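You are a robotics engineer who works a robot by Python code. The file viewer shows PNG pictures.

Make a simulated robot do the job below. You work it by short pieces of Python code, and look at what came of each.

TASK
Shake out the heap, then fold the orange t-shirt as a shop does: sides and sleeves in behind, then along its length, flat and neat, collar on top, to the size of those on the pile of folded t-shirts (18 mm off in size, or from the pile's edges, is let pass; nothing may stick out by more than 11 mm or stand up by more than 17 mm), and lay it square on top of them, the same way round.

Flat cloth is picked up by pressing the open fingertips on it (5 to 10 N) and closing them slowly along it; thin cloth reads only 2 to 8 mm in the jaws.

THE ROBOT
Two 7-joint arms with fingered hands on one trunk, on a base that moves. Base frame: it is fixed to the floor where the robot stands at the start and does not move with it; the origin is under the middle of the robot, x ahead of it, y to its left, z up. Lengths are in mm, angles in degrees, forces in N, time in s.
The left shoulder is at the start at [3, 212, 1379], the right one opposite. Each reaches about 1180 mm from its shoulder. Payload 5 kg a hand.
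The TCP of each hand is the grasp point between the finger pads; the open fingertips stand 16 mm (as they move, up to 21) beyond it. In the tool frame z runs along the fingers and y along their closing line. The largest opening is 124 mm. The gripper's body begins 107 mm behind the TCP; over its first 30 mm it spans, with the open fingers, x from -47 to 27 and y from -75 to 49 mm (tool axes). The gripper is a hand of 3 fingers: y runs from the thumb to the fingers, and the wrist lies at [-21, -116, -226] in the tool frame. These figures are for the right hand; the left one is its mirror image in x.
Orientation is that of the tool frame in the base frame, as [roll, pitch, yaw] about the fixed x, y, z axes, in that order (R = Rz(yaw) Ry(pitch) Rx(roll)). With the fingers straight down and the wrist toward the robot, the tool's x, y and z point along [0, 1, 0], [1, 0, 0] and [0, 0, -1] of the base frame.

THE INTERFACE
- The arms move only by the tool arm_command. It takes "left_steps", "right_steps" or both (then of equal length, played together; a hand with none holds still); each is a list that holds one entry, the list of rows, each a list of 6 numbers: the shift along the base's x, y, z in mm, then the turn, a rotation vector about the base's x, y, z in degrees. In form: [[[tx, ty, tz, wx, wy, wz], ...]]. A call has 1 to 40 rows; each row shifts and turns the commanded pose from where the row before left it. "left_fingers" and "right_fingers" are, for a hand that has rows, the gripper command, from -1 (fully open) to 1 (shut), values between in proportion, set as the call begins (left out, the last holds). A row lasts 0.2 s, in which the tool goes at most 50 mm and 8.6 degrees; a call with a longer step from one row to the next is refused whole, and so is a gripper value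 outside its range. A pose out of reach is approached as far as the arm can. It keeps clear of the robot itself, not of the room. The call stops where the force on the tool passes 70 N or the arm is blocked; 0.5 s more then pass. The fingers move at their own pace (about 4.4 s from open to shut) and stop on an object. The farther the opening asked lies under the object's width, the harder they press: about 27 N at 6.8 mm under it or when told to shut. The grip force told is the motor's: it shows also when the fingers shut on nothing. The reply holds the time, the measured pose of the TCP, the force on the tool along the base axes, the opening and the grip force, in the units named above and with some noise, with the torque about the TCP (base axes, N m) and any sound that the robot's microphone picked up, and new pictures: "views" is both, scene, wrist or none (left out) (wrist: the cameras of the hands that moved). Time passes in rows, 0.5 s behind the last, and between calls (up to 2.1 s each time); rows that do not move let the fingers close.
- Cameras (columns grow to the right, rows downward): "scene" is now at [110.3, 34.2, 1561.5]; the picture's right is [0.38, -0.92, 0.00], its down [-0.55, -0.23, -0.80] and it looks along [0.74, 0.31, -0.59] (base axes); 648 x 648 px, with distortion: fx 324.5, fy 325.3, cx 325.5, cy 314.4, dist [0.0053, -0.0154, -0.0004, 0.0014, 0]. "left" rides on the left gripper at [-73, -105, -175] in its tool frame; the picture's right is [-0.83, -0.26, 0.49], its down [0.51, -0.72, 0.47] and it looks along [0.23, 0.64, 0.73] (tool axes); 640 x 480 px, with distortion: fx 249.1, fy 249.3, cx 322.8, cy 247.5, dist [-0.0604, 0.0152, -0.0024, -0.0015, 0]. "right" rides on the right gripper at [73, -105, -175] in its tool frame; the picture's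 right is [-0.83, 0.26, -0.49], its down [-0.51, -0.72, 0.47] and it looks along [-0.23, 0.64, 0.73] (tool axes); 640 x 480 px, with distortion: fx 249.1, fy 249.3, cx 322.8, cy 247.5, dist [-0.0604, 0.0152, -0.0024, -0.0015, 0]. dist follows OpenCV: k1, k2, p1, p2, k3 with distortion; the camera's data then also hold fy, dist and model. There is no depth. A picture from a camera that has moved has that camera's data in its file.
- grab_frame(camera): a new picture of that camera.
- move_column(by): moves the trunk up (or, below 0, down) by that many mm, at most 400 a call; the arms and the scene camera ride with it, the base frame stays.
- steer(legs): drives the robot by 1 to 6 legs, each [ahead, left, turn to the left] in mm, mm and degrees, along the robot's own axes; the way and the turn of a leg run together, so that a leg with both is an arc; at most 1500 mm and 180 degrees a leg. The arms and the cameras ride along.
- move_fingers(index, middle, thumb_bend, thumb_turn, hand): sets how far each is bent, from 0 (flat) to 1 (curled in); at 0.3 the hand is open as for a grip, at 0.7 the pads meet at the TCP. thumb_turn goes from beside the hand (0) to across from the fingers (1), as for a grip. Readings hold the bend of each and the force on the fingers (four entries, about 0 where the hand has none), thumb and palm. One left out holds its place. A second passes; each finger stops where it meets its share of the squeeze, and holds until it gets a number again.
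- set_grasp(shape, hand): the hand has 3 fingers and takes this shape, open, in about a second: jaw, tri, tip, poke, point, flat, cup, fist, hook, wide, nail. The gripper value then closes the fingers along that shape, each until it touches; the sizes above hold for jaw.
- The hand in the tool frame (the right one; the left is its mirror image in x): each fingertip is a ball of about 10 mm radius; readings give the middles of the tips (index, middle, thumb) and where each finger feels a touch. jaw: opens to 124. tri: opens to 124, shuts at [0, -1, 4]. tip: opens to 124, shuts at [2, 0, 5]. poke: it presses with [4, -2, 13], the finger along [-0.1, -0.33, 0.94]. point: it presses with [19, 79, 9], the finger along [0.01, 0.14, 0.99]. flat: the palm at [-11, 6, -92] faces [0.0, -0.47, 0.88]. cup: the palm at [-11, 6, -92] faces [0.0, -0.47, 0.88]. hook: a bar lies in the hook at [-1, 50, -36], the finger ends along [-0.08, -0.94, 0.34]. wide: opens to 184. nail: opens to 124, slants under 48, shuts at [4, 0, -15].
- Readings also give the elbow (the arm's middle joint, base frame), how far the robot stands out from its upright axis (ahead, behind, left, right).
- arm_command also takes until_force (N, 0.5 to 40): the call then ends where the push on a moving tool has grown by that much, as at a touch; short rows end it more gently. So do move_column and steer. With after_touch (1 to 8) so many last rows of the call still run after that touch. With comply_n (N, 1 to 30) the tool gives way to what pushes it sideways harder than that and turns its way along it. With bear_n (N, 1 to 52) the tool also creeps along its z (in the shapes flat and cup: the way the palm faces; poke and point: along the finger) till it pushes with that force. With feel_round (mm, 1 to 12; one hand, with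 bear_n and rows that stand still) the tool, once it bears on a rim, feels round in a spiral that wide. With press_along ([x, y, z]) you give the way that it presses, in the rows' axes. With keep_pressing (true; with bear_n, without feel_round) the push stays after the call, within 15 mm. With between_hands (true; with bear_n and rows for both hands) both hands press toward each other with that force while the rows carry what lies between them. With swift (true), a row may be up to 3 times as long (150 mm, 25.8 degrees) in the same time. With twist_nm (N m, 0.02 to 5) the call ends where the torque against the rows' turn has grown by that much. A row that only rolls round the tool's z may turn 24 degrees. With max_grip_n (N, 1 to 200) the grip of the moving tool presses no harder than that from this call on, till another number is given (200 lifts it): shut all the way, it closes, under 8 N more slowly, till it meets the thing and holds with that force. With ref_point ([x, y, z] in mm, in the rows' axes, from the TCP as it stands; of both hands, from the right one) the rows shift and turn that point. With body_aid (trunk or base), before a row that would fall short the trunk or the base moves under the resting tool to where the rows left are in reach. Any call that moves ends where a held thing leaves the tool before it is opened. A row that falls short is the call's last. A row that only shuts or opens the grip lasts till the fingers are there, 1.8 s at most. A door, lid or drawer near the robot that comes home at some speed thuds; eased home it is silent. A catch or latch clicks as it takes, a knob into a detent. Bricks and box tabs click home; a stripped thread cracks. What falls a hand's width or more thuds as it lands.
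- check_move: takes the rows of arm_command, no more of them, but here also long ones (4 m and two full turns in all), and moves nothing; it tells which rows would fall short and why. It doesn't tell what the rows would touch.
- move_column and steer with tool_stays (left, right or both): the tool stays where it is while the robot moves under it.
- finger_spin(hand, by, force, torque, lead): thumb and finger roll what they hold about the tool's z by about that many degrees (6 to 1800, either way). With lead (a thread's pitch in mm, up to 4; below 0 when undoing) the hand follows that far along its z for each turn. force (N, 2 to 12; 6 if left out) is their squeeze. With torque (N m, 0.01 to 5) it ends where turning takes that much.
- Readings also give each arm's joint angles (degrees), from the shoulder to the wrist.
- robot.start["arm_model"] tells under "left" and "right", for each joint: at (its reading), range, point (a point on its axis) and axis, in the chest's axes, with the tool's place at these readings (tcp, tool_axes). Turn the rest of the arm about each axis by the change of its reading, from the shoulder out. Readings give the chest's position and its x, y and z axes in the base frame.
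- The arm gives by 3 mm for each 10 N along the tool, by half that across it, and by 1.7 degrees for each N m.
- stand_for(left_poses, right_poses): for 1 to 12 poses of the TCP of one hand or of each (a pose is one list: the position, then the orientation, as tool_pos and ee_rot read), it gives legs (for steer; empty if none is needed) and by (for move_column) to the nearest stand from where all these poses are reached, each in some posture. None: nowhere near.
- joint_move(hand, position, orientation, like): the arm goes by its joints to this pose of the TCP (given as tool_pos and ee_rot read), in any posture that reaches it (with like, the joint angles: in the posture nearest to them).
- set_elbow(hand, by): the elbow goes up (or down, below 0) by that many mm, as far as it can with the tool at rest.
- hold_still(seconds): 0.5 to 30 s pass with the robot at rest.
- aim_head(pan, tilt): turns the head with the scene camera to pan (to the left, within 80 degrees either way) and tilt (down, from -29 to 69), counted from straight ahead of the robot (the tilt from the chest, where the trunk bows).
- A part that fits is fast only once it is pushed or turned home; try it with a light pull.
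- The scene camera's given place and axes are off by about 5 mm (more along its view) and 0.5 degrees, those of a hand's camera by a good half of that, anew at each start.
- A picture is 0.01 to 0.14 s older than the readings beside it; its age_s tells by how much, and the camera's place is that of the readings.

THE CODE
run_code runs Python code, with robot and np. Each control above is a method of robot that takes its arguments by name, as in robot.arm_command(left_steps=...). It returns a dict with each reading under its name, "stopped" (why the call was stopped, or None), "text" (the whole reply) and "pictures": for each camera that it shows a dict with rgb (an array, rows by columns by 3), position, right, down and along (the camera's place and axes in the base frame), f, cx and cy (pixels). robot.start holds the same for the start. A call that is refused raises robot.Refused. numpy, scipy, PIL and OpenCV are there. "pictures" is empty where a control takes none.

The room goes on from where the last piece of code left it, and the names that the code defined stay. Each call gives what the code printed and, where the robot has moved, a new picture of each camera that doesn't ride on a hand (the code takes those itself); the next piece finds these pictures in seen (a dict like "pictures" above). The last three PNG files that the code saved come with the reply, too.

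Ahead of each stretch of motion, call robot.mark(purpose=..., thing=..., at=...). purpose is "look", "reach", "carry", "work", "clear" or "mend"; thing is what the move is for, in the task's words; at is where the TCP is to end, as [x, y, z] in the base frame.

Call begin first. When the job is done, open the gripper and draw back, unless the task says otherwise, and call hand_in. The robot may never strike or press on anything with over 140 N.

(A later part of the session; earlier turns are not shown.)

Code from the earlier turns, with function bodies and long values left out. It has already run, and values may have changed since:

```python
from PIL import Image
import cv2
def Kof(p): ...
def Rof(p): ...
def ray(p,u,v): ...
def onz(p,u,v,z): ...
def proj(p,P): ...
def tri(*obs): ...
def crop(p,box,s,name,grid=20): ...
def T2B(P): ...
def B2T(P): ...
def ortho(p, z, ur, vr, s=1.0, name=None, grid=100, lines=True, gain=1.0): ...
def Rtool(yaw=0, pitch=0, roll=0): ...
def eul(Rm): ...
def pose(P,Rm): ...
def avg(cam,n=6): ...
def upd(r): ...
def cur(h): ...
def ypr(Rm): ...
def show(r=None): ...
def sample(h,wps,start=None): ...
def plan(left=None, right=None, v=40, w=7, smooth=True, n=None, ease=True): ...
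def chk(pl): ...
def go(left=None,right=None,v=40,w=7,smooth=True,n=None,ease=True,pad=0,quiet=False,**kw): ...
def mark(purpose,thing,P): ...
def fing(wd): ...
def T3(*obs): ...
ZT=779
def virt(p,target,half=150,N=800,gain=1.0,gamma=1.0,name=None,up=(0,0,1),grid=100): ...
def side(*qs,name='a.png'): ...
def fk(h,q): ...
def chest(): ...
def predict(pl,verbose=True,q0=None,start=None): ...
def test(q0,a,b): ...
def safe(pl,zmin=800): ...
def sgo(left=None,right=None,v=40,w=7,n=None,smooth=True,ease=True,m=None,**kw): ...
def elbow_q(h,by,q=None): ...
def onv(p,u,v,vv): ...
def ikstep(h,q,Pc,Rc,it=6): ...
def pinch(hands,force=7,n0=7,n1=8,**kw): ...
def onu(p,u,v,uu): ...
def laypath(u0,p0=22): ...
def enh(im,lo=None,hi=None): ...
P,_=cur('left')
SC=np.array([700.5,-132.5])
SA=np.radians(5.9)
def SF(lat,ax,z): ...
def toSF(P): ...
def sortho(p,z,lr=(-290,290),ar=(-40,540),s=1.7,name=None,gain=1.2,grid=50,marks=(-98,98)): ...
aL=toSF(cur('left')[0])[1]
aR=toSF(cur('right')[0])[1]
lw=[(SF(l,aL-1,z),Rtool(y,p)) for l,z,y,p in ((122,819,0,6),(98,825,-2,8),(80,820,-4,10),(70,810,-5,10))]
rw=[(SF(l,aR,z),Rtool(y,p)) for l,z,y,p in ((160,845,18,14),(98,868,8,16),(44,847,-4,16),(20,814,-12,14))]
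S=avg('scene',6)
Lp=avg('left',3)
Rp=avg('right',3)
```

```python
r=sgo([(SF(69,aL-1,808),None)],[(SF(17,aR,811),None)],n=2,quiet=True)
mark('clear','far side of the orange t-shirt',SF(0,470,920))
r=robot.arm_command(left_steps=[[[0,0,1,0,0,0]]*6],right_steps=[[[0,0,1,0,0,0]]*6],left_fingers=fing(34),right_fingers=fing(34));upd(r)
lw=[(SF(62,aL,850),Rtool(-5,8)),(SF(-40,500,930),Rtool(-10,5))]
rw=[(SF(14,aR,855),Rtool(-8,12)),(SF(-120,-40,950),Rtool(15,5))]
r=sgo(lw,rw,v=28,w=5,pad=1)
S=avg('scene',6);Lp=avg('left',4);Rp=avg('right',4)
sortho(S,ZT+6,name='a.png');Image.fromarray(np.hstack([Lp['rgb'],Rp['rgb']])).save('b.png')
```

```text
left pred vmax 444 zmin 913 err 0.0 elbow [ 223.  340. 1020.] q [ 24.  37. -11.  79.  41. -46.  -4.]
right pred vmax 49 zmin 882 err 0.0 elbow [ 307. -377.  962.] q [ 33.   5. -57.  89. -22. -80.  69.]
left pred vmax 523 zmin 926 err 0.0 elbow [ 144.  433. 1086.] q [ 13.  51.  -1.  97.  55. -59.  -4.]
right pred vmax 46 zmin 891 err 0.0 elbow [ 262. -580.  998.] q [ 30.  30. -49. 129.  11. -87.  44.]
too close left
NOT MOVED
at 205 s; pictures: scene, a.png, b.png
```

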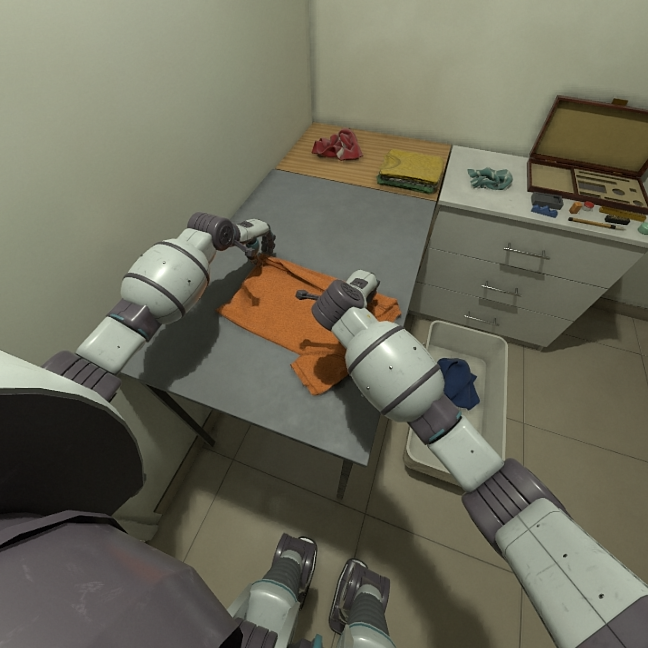

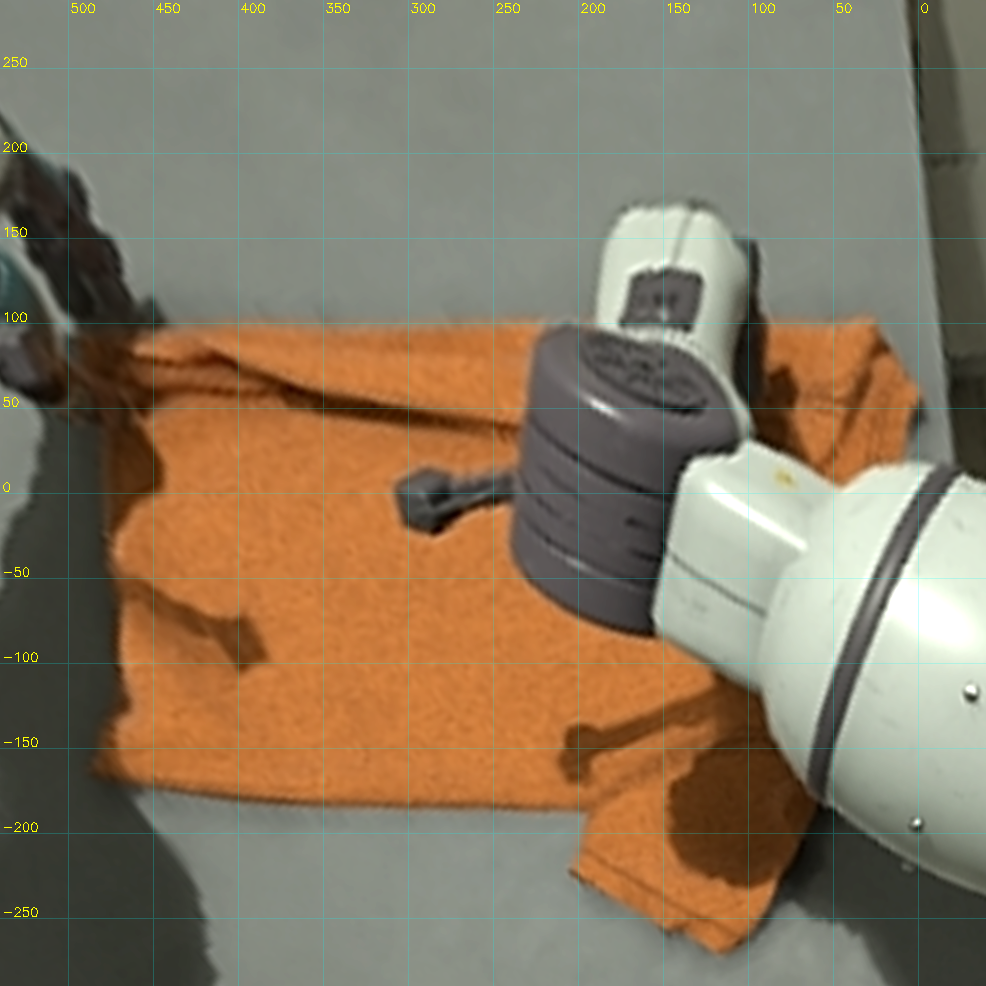

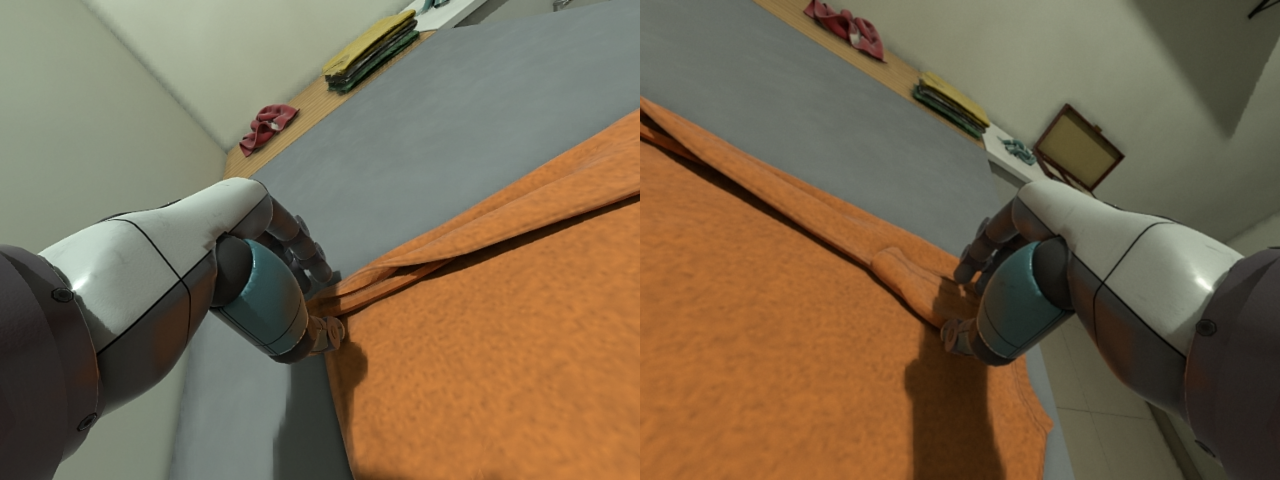

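```python
lw=[(SF(64,aL,850),Rtool(-3,6)),(SF(35,475,900),Rtool(8,0))]
rw=[(SF(14,aR,855),Rtool(-8,12)),(SF(-120,-40,950),Rtool(15,5))]
r=sgo(lw,rw,v=28,w=5,pad=1)
S=avg('scene',6);Lp=avg('left',6);Rp=avg('right',6)
sortho(S,ZT+6,name='a.png');Image.fromarray(np.hstack([Lp['rgb'],Rp['rgb']])).save('b.png')
side(sortho(Lp,ZT+8,(-10,140),(280,510),3.5,grid=20),sortho(Rp,ZT+8,(-30,120),(-20,230),3.5,grid=20,gain=1.5),name='c.png')
```

```text
left pred vmax 450 zmin 927 err 0.0 elbow [ 232.  363. 1044.] q [ 26.  40.  -8.  90.  33. -68.  15.]
right pred vmax 46 zmin 891 err 0.0 elbow [ 262. -580.  998.] q [ 30.  30. -49. 129.  11. -87.  44.]
stopped: None
left P [784.1 337.2 900.5] ypr [ 8.  -0.  -0.1] F [ 0.6 -0.1  0.2] w 35.0 g 0.0 elbow [ 232.  364. 1045.] q [ 26.  40.  -8.  90.  33. -68.  15.]
right P [ 576.6 -159.3  949.5] ypr [15.1  5.1 -0.1] F [ 0.2 -0.1  0.4] w 35.3 g 0.1 elbow [ 264. -580.  999.] q [ 30.  30. -49. 129.  10. -86.  45.]
t 208.3 base [  74. -149.] 0.0 out [790.0, 260.0, 600.0, 520.0] chest [  53. -150. 1382.]
at 208 s; pictures: scene, a.png, b.png, c.png
```

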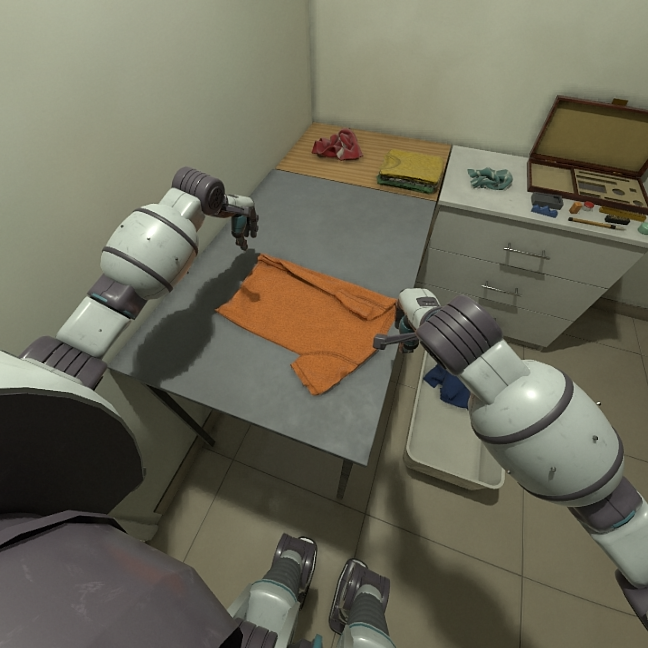

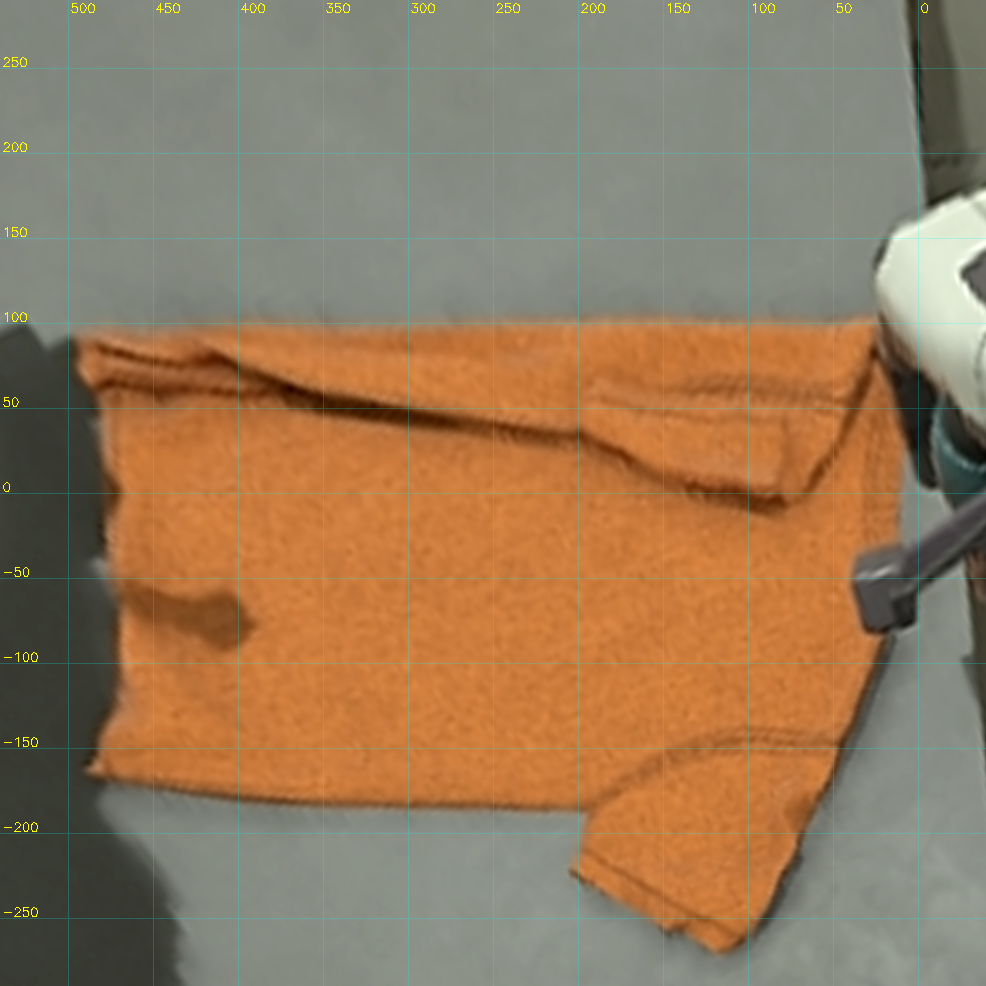

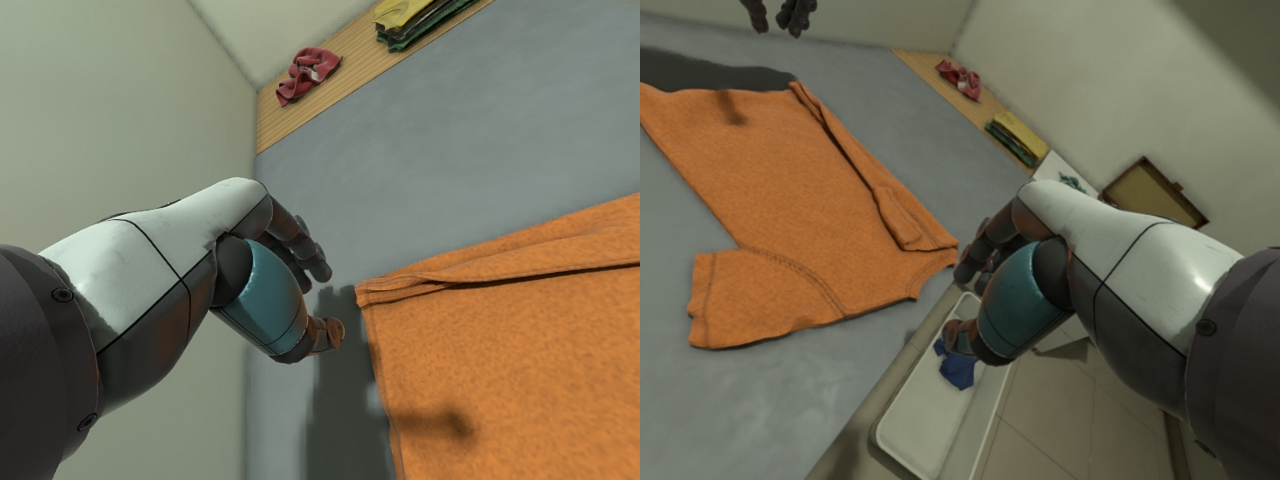

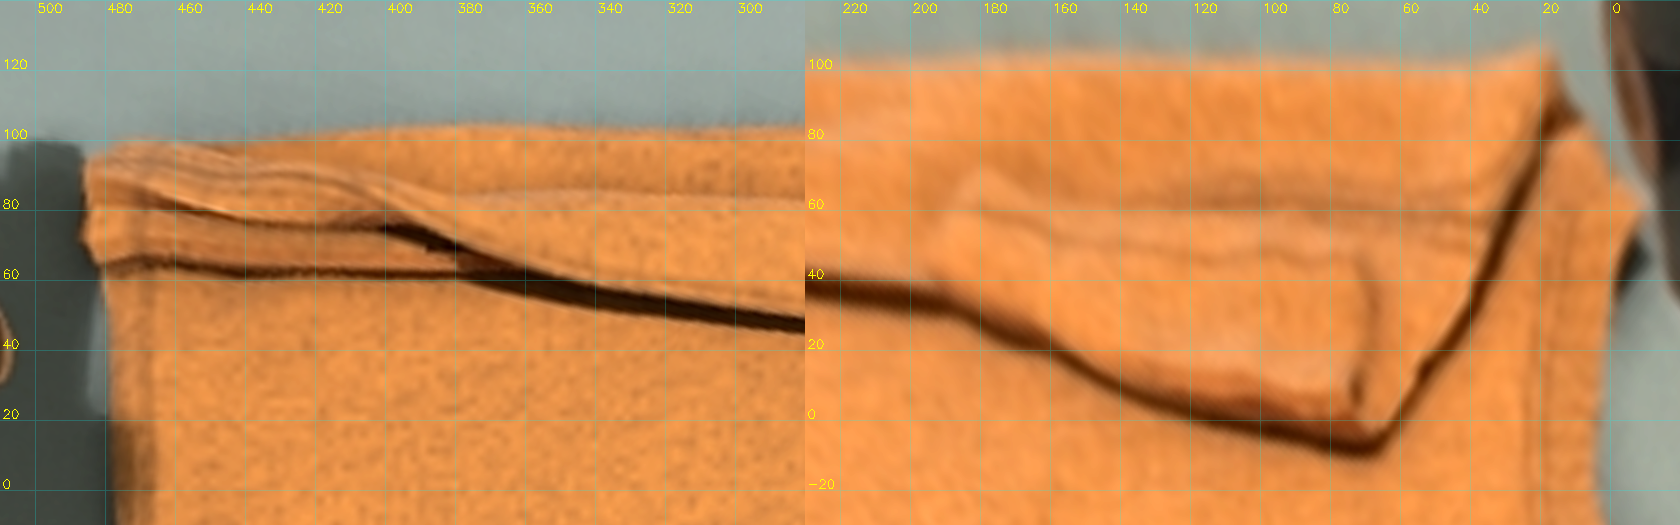

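```python
lw=[(SF(-150,462,860),Rtool(4,0))];rw=[(SF(-200,100,860),Rtool(-2,0))]
predict(plan(lw,rw))
for by in (-30,-50,-70):
    q,e=elbow_q('left',by);print(by,q.round(),e);predict(plan(lw+[(SF(-150,462,797),None),(SF(-60,462,820),Rtool(-5,0))],None),q0=q)
```

```text
left pred vmax 493 zmin 966 err 0.0 elbow [  43.  413. 1055.] q [ -5.  47.   6. 111.  37. -61.  17.]
right pred vmax 35 zmin 857 err 0.0 elbow [ 236. -415.  932.] q [ 24.  10. -61. 116. -13. -99.  61.]
-30 [ 25.  33.  -0.  90.  28. -72.   8.] [ 238.  322. 1013.]
left pred vmax 457 zmin 906 err 0.0 elbow [ 134.  349. 1001.] q [ 10.  37.   3.  95.  40. -63.  -5.]
-50 [ 26.  27.   6.  90.  24. -75.   2.] [247. 284. 993.]
left pred vmax 438 zmin 882 err 0.0 elbow [141. 306. 973.] q [ 11.  30.   9.  95.  36. -67. -11.]
-70 [ 27.  19.  14.  90.  18. -78.  -6.] [266. 227. 974.]
left pred vmax 429 zmin 851 err 0.0 elbow [161. 242. 945.] q [ 13.  21.  17.  95.  31. -73. -20.]
at 208 s; pictures: none, as the robot has not moved
```

```python
mark('reach','near side of the orange t-shirt',SF(-200,100,797))
r=robot.set_elbow(hand='left',by=-35);upd(r)
lw=[(SF(-160,468,862),Rtool(4,0))];rw=[(SF(-205,98,862),Rtool(-2,2))]
r=sgo(lw,rw,v=28,w=5,left_fingers=fing(28),right_fingers=fing(38),pad=1)
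Lp=avg('left',6);Rp=avg('right',6)
side(sortho(Lp,ZT+5,(-220,-40),(360,530),4.5,grid=20),sortho(Rp,ZT+5,(-290,-110),(30,230),4.5,grid=20,gain=1.5),name='a.png')
Image.fromarray(np.hstack([Lp['rgb'],Rp['rgb']])).save('b.png')
```

```text
left pred vmax 455 zmin 919 err 0.0 elbow [ 39. 348. 997.] q [ -4.  36.  15. 111.  35. -69.   5.]
right pred vmax 34 zmin 856 err 0.0 elbow [ 230. -418.  931.] q [ 24.  10. -62. 117. -15. -99.  61.]
stopped: None
left P [589.9 349.3 862.5] ypr [ 4.   0.1 -0.1] F [ 0.3 -0.2  0.3] w 28.3 g 0.0 elbow [ 40. 346. 996.] q [ -4.  35.  15. 111.  35. -69.   5.]
right P [507.2 -15.  862.7] ypr [-1.8  2.3  0.2] F [ 0.5 -0.4  0.4] w 38.4 g 0.0 elbow [ 229. -420.  931.] q [ 24.  11. -62. 117. -15. -98.  61.]
t 212.6 base [  74. -149.] 0.0 out [590.0, 260.0, 590.0, 360.0] chest [  52. -150. 1382.]
at 213 s; pictures: scene, a.png, b.png
```

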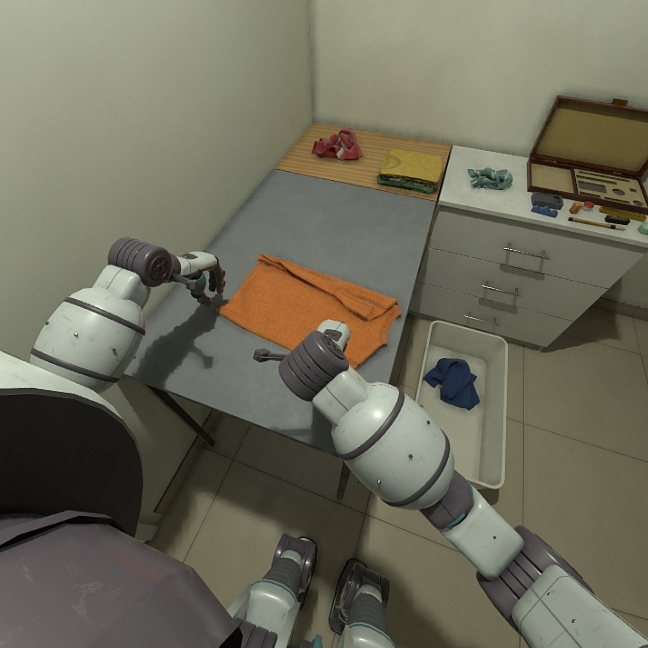

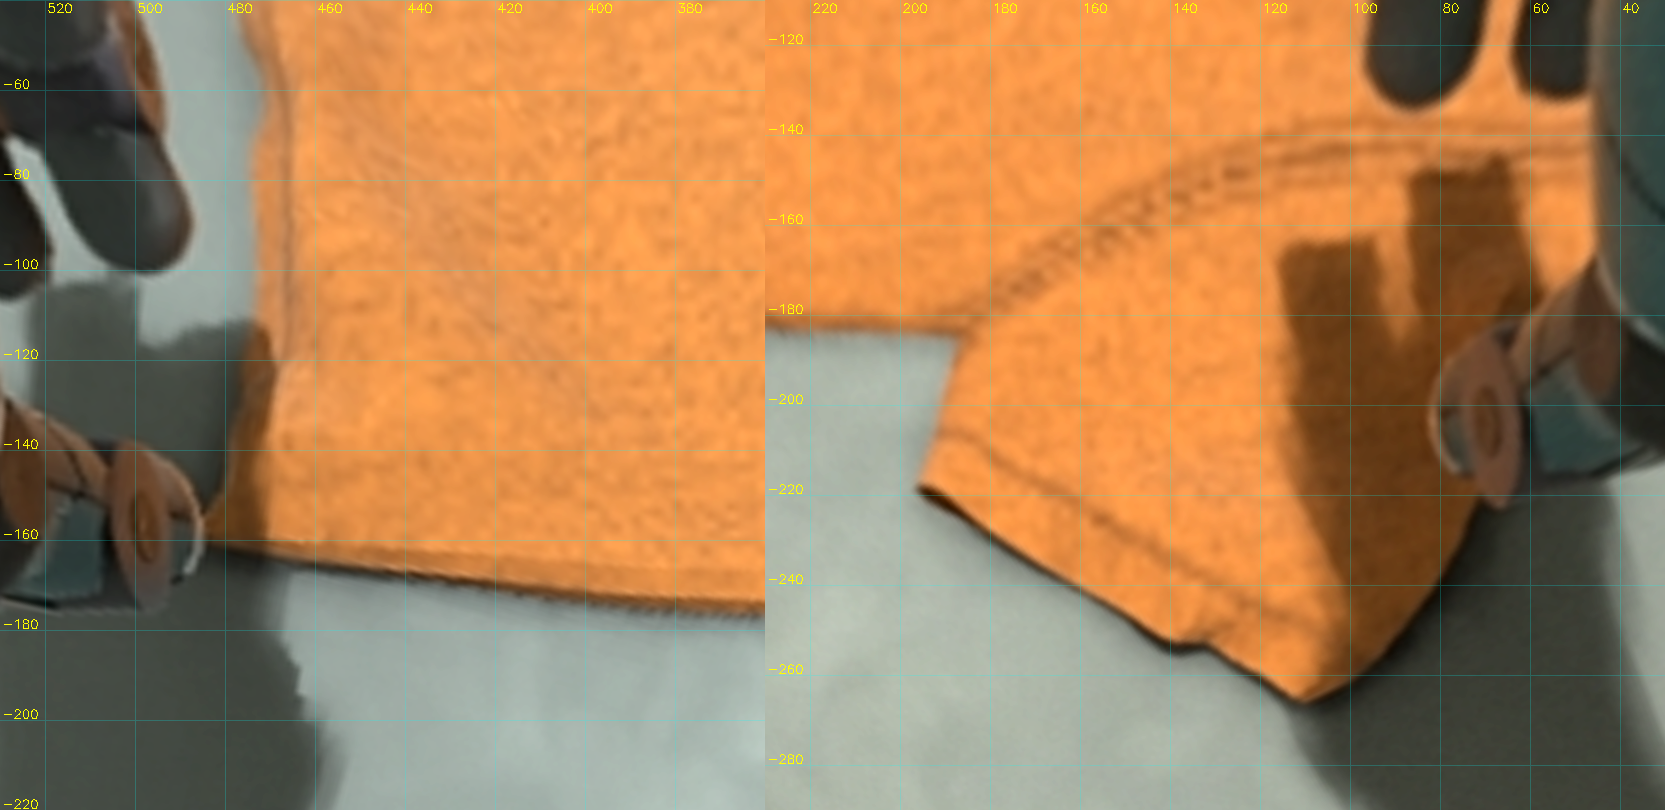

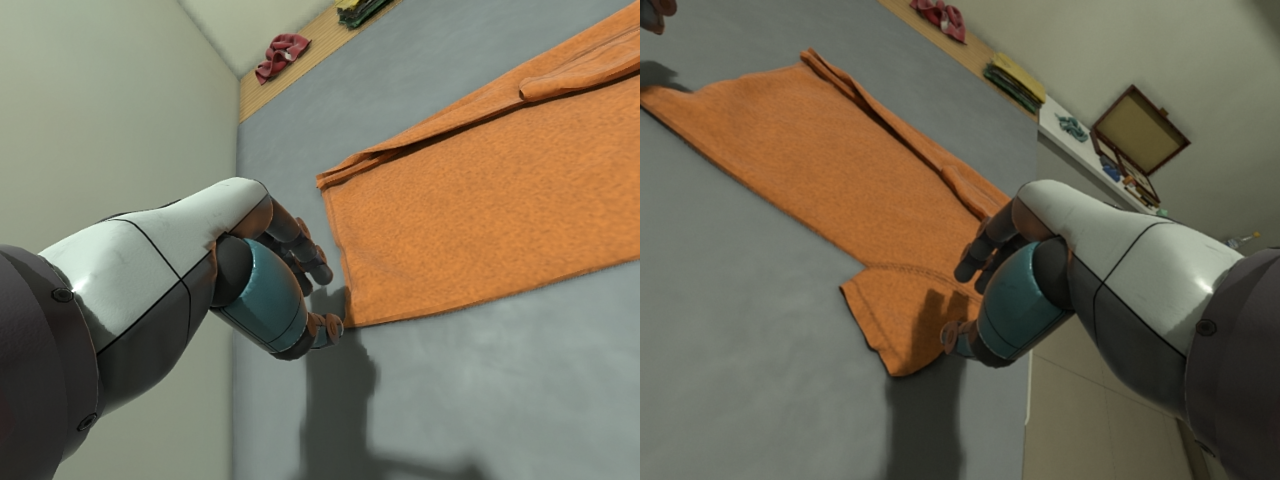

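```python
lw=[(SF(-148,457,806),Rtool(-7,0))];rw=[(SF(-203,104,805),Rtool(-4,0))]
r=sgo(lw,rw,v=20,w=4,quiet=True)
if r:
    pinch(('left','right'),n0=7,n1=9)
    lw=[(SF(-146,459,816),Rtool(-7,0))];rw=[(SF(-194,104,818),Rtool(-4,0))]
    r=sgo(lw,rw,v=8,pad=1,m=('work','fold the near side and sleeve in',SF(-12,104,815)))
    S=avg('scene',4);Lp=avg('left',4);Rp=avg('right',4)
    sortho(S,ZT+6,name='a.png');Image.fromarray(np.hstack([Lp['rgb'],Rp['rgb']])).save('b.png')
    print(toSF(cur('left')[0]),toSF(cur('right')[0]))
```

```text
left pred vmax 464 zmin 917 err 0.0 elbow [  47.  353. 1000.] q [ -3.  37.  10. 104.  43. -61.  -8.]
right pred vmax 44 zmin 850 err 0.0 elbow [ 216. -414.  925.] q [ 22.  10. -62. 111. -15. -94.  64.]
stopped: None
left P [601.6 337.3 796.9] ypr [-7.2  0.3  0.1] F [ 1.  -0.1  8.4] w 29.1 g 0.0 elbow [ 47. 351. 999.] q [ -3.  37.  10. 103.  43. -60.  -8.]
right P [509.4  -8.3 796.4] ypr [-4.2 -0.2  0.1] F [ 1.1 -0.3  8.9] w 37.2 g 0.0 elbow [ 212. -413.  924.] q [ 21.  10. -62. 110. -16. -93.  65.]
t 216.1 base [  74. -149.] 0.0 out [600.0, 260.0, 600.0, 340.0] chest [  52. -151. 1382.]
stopped: None
left P [601.5 337.5 796.5] ypr [-7.3  0.1  0.4] F [1.7 0.8 6.7] w 1.1 g 14.2 elbow [ 47. 351. 999.] q [ -3.  37.  10. 103.  42. -60.  -8.]
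right P [511.   -8.5 795.6] ypr [-4.1  0.1 -0.1] F [ 0.8 -0.5  7.8] w 2.5 g 14.0 elbow [ 212. -413.  924.] q [ 21.  10. -62. 109. -16. -93.  65.]
t 220.5 base [  74. -149.] 0.0 out [590.0, 260.0, 600.0, 340.0] chest [  52. -151. 1382.]
left [[-7.6, 16.2, 2.7], [15.2, 8.1, 5.3], [-2.0, -3.7, 3.7]]
right [[9.0, 15.1, 2.8], [-15.8, 5.1, 5.0], [1.0, -5.0, 2.1]]
left pred vmax 466 zmin 913 err 0.0 elbow [  49.  357. 1003.] q [ -3.  37.  10. 104.  43. -62.  -7.]
right pred vmax 43 zmin 849 err 0.0 elbow [ 222. -411.  927.] q [ 23.   9. -61. 111. -15. -95.  63.]
stopped: None
left P [600.9 338.6 812.2] ypr [-6.8 -0.2 -0.4] F [ 0.1 -0.2  0. ] w 0.9 g 14.3 elbow [  49.  358. 1003.] q [ -3.  37.  10. 104.  43. -62.  -7.]
right P [515.9  -7.8 814.8] ypr [-4.2 -0.1 -0.1] F [0.3 0.3 0.3] w 2.3 g 14.2 elbow [ 218. -408.  926.] q [ 22.   9. -61. 111. -15. -95.  63.]
t 222.7 base [  74. -149.] 0.0 out [590.0, 260.0, 600.0, 340.0] chest [  53. -150. 1382.]
[-147.5  458.4] [-196.5  105.1]
at 223 s; pictures: scene, a.png, b.png
```

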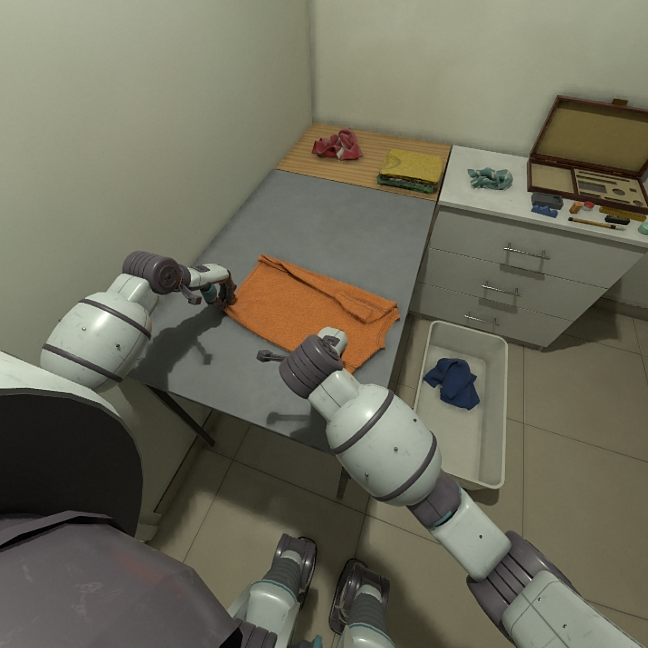

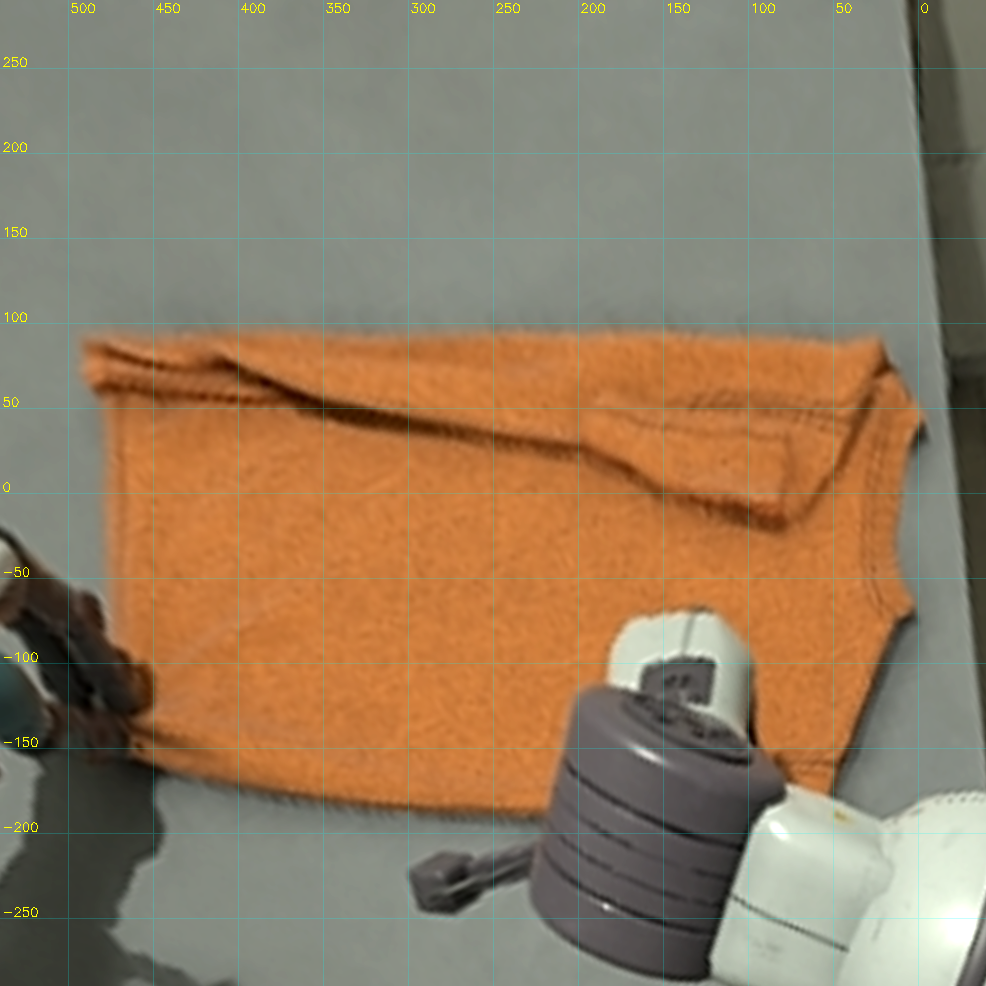

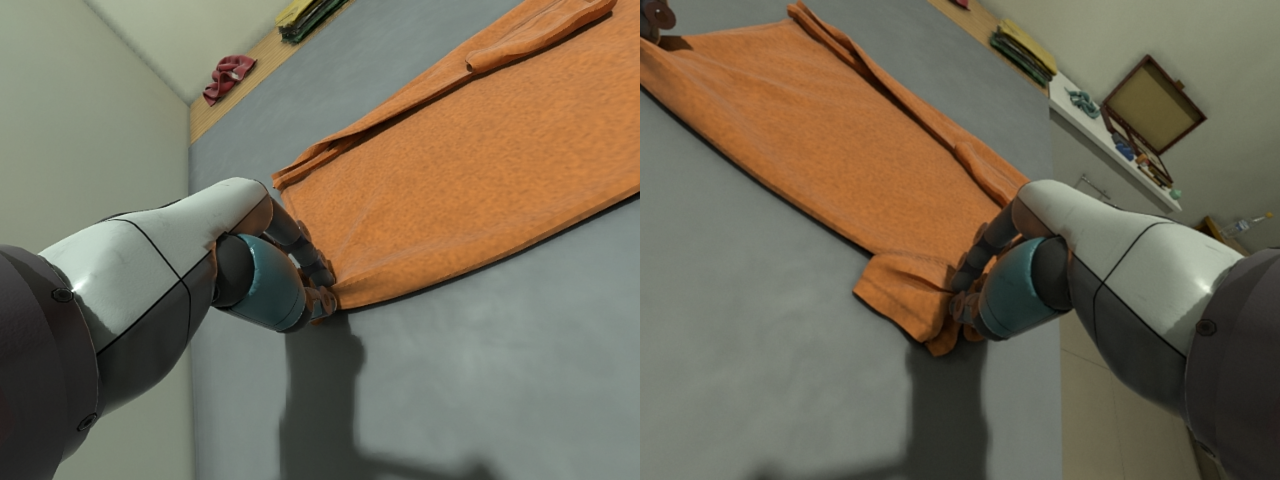

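```python
aL=458.5;aR=105
lw=[(SF(l,aL,z),Rtool(-6,p)) for l,z,p in ((-136,823,-5),(-112,829,-12),(-92,822,-20),(-80,810,-25))]
rw=[(SF(l,aR,z),Rtool(-4,p)) for l,z,p in ((-171,847,0),(-112,868,-2),(-62,847,-5),(-35,816,-8))]
r=sgo(lw,rw,v=16,w=4,pad=1)
S=avg('scene',6);Lp=avg('left',4);Rp=avg('right',4)
sortho(S,ZT+6,(-200,160),name='a.png');Image.fromarray(np.hstack([Lp['rgb'],Rp['rgb']])).save('b.png')
Image.fromarray(np.vstack([sortho(Lp,ZT+6,(-150,110),(-20,510),2,grid=20),sortho(Rp,ZT+6,(-150,110),(-20,510),2,grid=20,gain=1.5)])).save('c.png')
print(toSF(cur('left')[0]),toSF(cur('right')[0]))
```

```text
left pred vmax 467 zmin 925 err 0.0 elbow [ 219.  353. 1028.] q [ 24.  38.  -8.  85.  40. -86.  -3.]
right pred vmax 44 zmin 852 err 0.0 elbow [ 316. -375.  967.] q [ 34.   5. -50.  92.   1. -89.  53.]
stopped: None
left P [667.9 332.5 810.4] ypr [ -6.2 -24.8   0.3] F [ 0.5 -0.4  0.4] w 0.9 g 13.2 elbow [ 218.  354. 1029.] q [ 23.  38.  -8.  85.  40. -86.  -3.]
right P [676.  -25.1 816.6] ypr [-3.9 -7.9  0.3] F [-0.2  0.2  0.5] w 2.1 g 13.9 elbow [ 315. -378.  967.] q [ 34.   5. -50.  92.   1. -88.  54.]
t 226.3 base [  74. -149.] 0.0 out [690.0, 260.0, 590.0, 310.0] chest [  52. -151. 1382.]
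[-80.2 459.1] [-35.4 104.3]
at 226 s; pictures: scene, a.png, b.png, c.png
```

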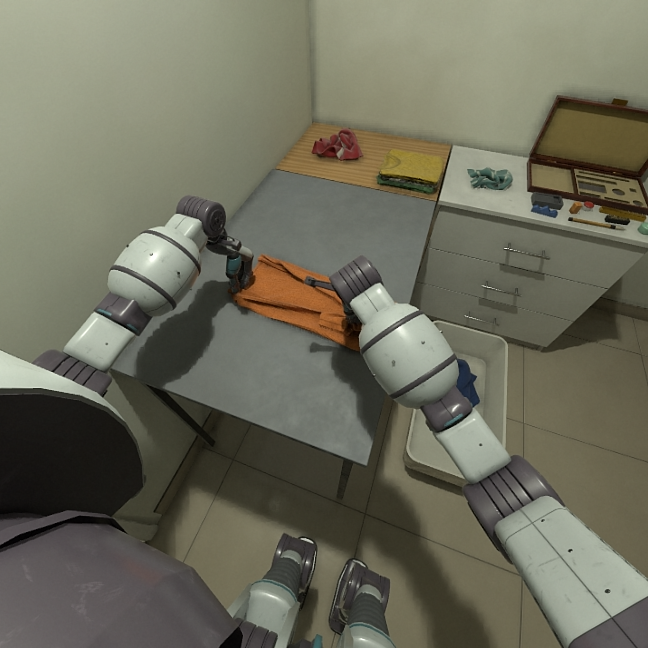

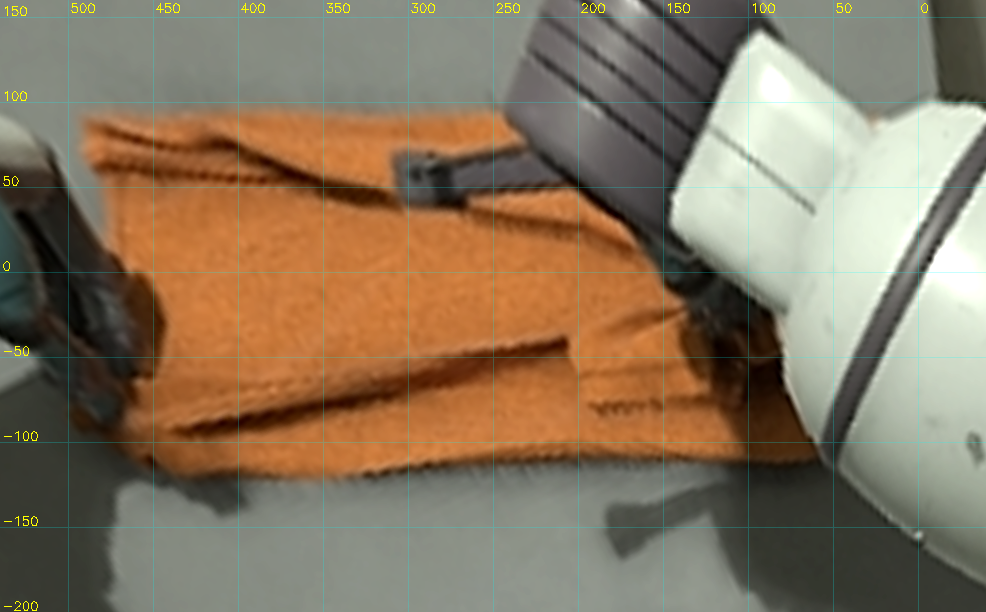

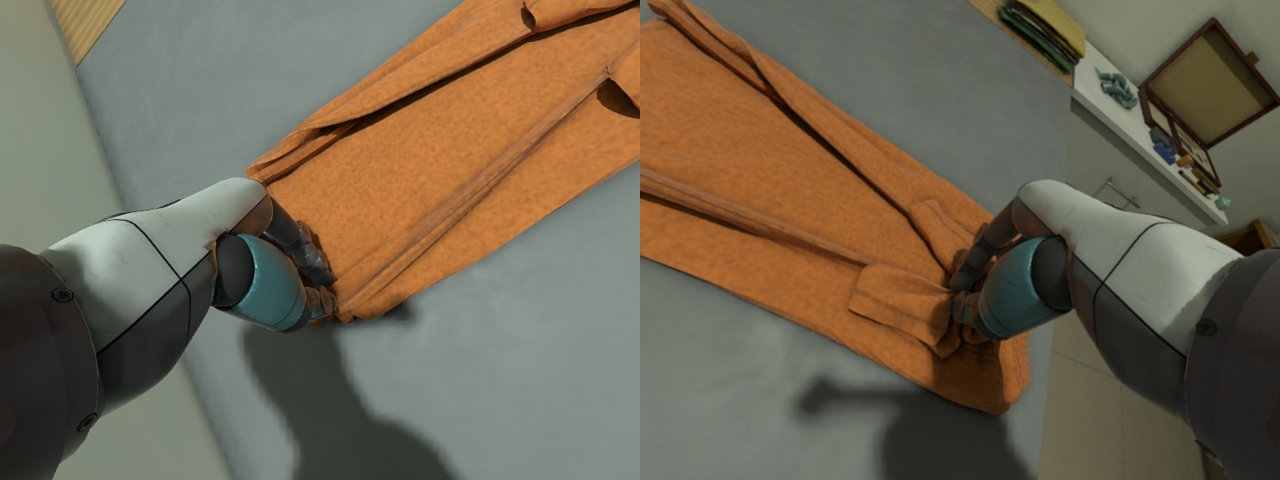

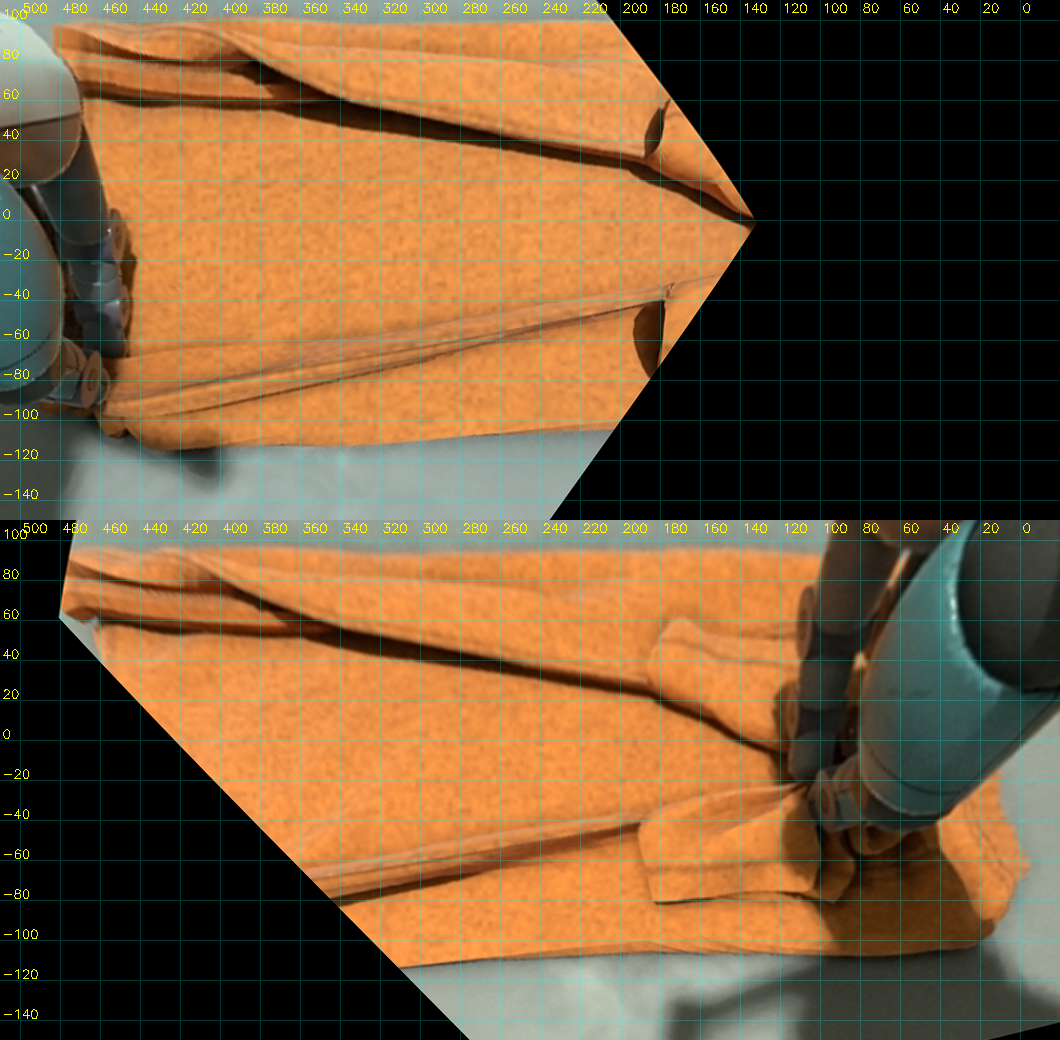

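```python
lw=[(SF(-68,aL-1,812),Rtool(-6,-30)),(SF(-55,aL-1,808),Rtool(-6,-34))]
rw=[(SF(-33,aR,815),Rtool(-4,-9)),(SF(-31,aR+1,812),Rtool(-4,-10))]
r=sgo(lw,rw,v=8,w=3,pad=1)
S=avg('scene',6);Lp=avg('left',4);Rp=avg('right',4)
Image.fromarray(np.vstack([sortho(p,ZT+6,(-140,120),(-20,510),2,grid=20,gain=g) for p,g in ((S,1.2),(Lp,1.1))])).save('c.png')
Image.fromarray(np.hstack([Lp['rgb'],Rp['rgb']])).save('b.png')
print(toSF(cur('left')[0]),toSF(cur('right')[0]))
```

```text
left pred vmax 452 zmin 949 err 0.0 elbow [ 282.  333. 1045.] q [ 33.  36. -14.  73.  38. -93.  -5.]
right pred vmax 25 zmin 893 err 0.0 elbow [ 322. -371.  971.] q [ 35.   4. -49.  90.   3. -89.  53.]
stopped: None
left P [692.5 327.2 807.4] ypr [ -6.  -34.   -0.4] F [ 0.2 -0.5  0. ] w 0.9 g 14.0 elbow [ 282.  332. 1044.] q [ 33.  36. -14.  73.  38. -93.  -5.]
right P [680.9 -24.2 811.9] ypr [ -4.3 -10.1  -0.1] F [0.1 0.3 0.3] w 2.1 g 14.2 elbow [ 322. -369.  971.] q [ 35.   4. -49.  90.   3. -89.  53.]
t 227.6 base [  74. -149.] 0.0 out [730.0, 260.0, 580.0, 300.0] chest [  53. -151. 1382.]
[-55.2 456.5] [-30.7 105.7]
at 228 s; pictures: scene, c.png, b.png
```

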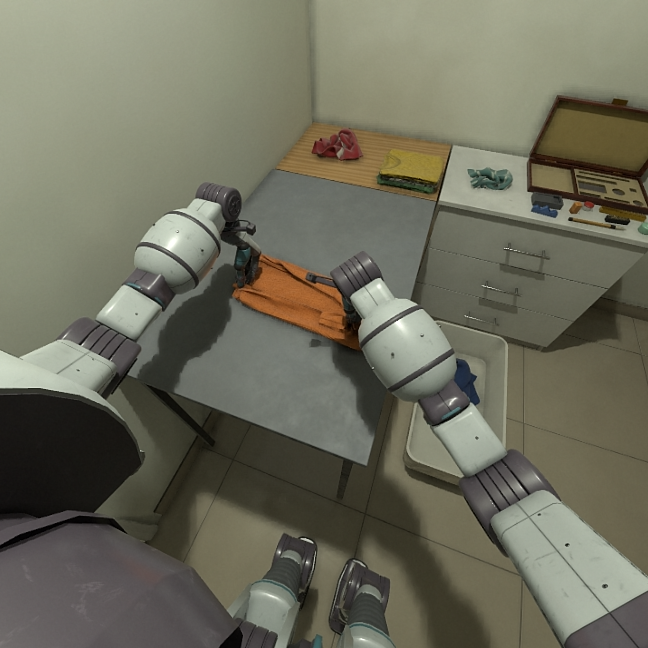

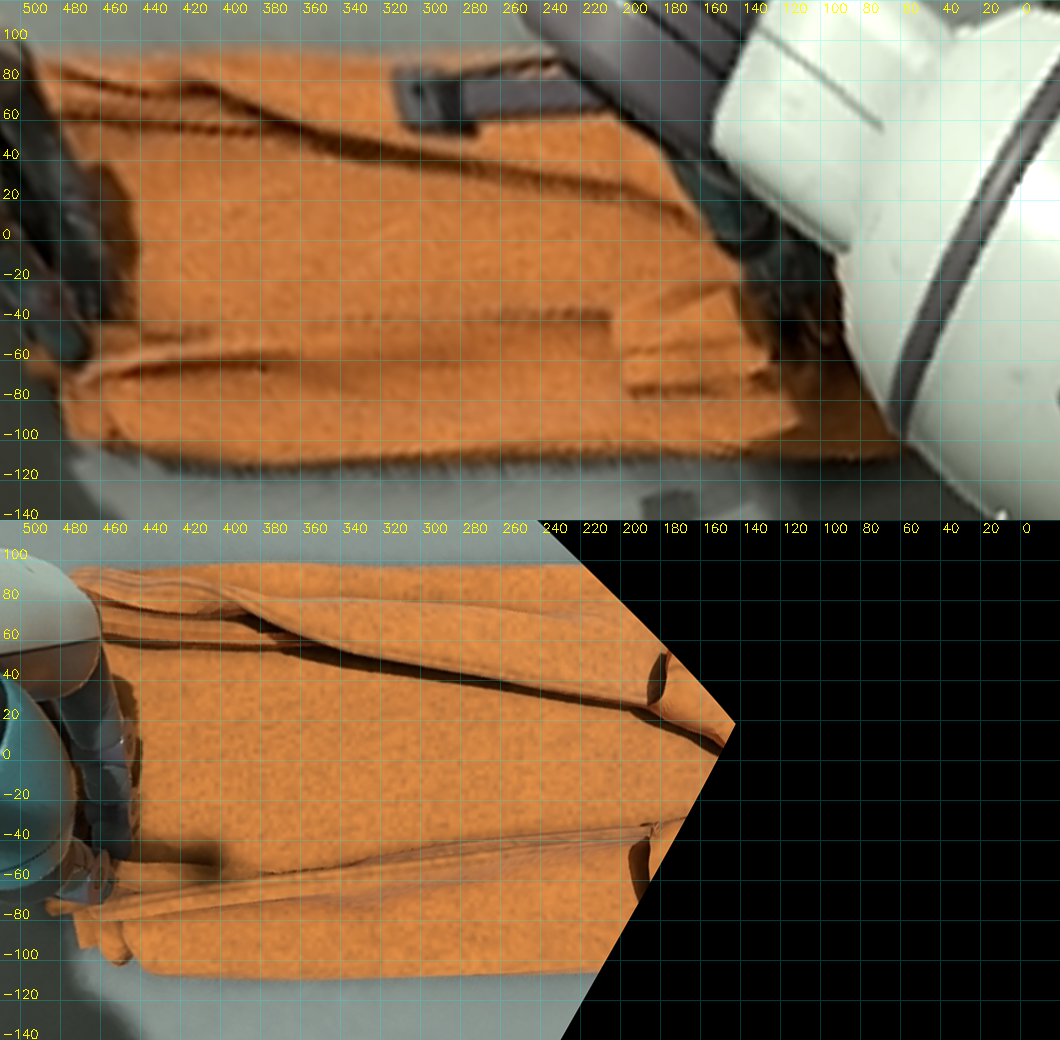

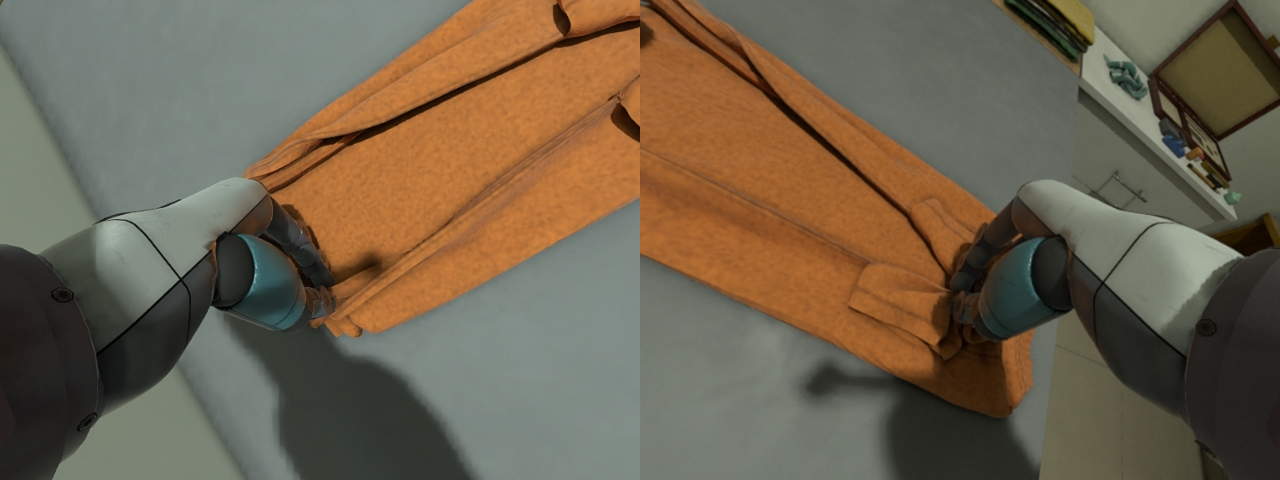

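```python
r=sgo([(SF(-52,aL-1,807),None)],[(SF(-28,aR+1,810),None)],n=2,quiet=True)
mark('clear','near side of the orange t-shirt',SF(-60,490,920))
r=robot.arm_command(left_steps=[[[0,0,2,0,0,0]]*6],right_steps=[[[0,0,1.2,0,0,0]]*6],left_fingers=fing(30),right_fingers=fing(34));upd(r)
lw=[(SF(-45,aL+2,858),Rtool(-6,-28)),(SF(-70,490,925),Rtool(5,-10))]
rw=[(SF(-26,aR,858),Rtool(-2,-8)),(SF(-110,-60,940),Rtool(25,0))]
r=sgo(lw,rw,v=28,w=6,pad=1)
S=avg('scene',8);Lp=avg('left',6);Rp=avg('right',6)
Image.fromarray(np.vstack([sortho(p,ZT+7,(-140,120),(-20,510),2,grid=20,gain=g) for p,g in ((S,1.2),(Rp,1.4))])).save('c.png')
Image.fromarray(np.hstack([Lp['rgb'],Rp['rgb']])).save('b.png')
sortho(Lp,ZT+7,(-140,120),(280,510),4,grid=20,gain=1.15,name='a.png')
```

```text
left pred vmax 440 zmin 951 err 0.0 elbow [ 286.  331. 1045.] q [ 34.  35. -14.  73.  38. -92.  -5.]
right pred vmax 26 zmin 896 err 0.0 elbow [ 323. -369.  971.] q [ 35.   4. -49.  89.   3. -89.  53.]
left pred vmax 477 zmin 960 err 0.0 elbow [ 181.  376. 1035.] q [ 18.  41.   4.  99.  38. -84.   8.]
right pred vmax 24 zmin 899 err 0.0 elbow [ 256. -588.  999.] q [ 28.  31. -43. 126.  22. -84.  30.]
stopped: None
left P [681.6 361.4 925.8] ypr [  5.2 -10.3   0. ] F [0.1 0.1 0. ] w 29.6 g 0.0 elbow [ 183.  376. 1036.] q [ 18.  41.   4.  99.  38. -84.   8.]
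right P [ 585.6 -180.7  939.3] ypr [25.3 -0.6 -0.3] F [0.1 0.2 0.1] w 33.6 g 0.1 elbow [ 259. -585. 1000.] q [ 29.  31. -43. 126.  23. -84.  30.]
t 233.6 base [  74. -149.] 0.0 out [690.0, 260.0, 620.0, 530.0] chest [  53. -151. 1382.]
at 234 s; pictures: scene, c.png, b.png, a.png
```

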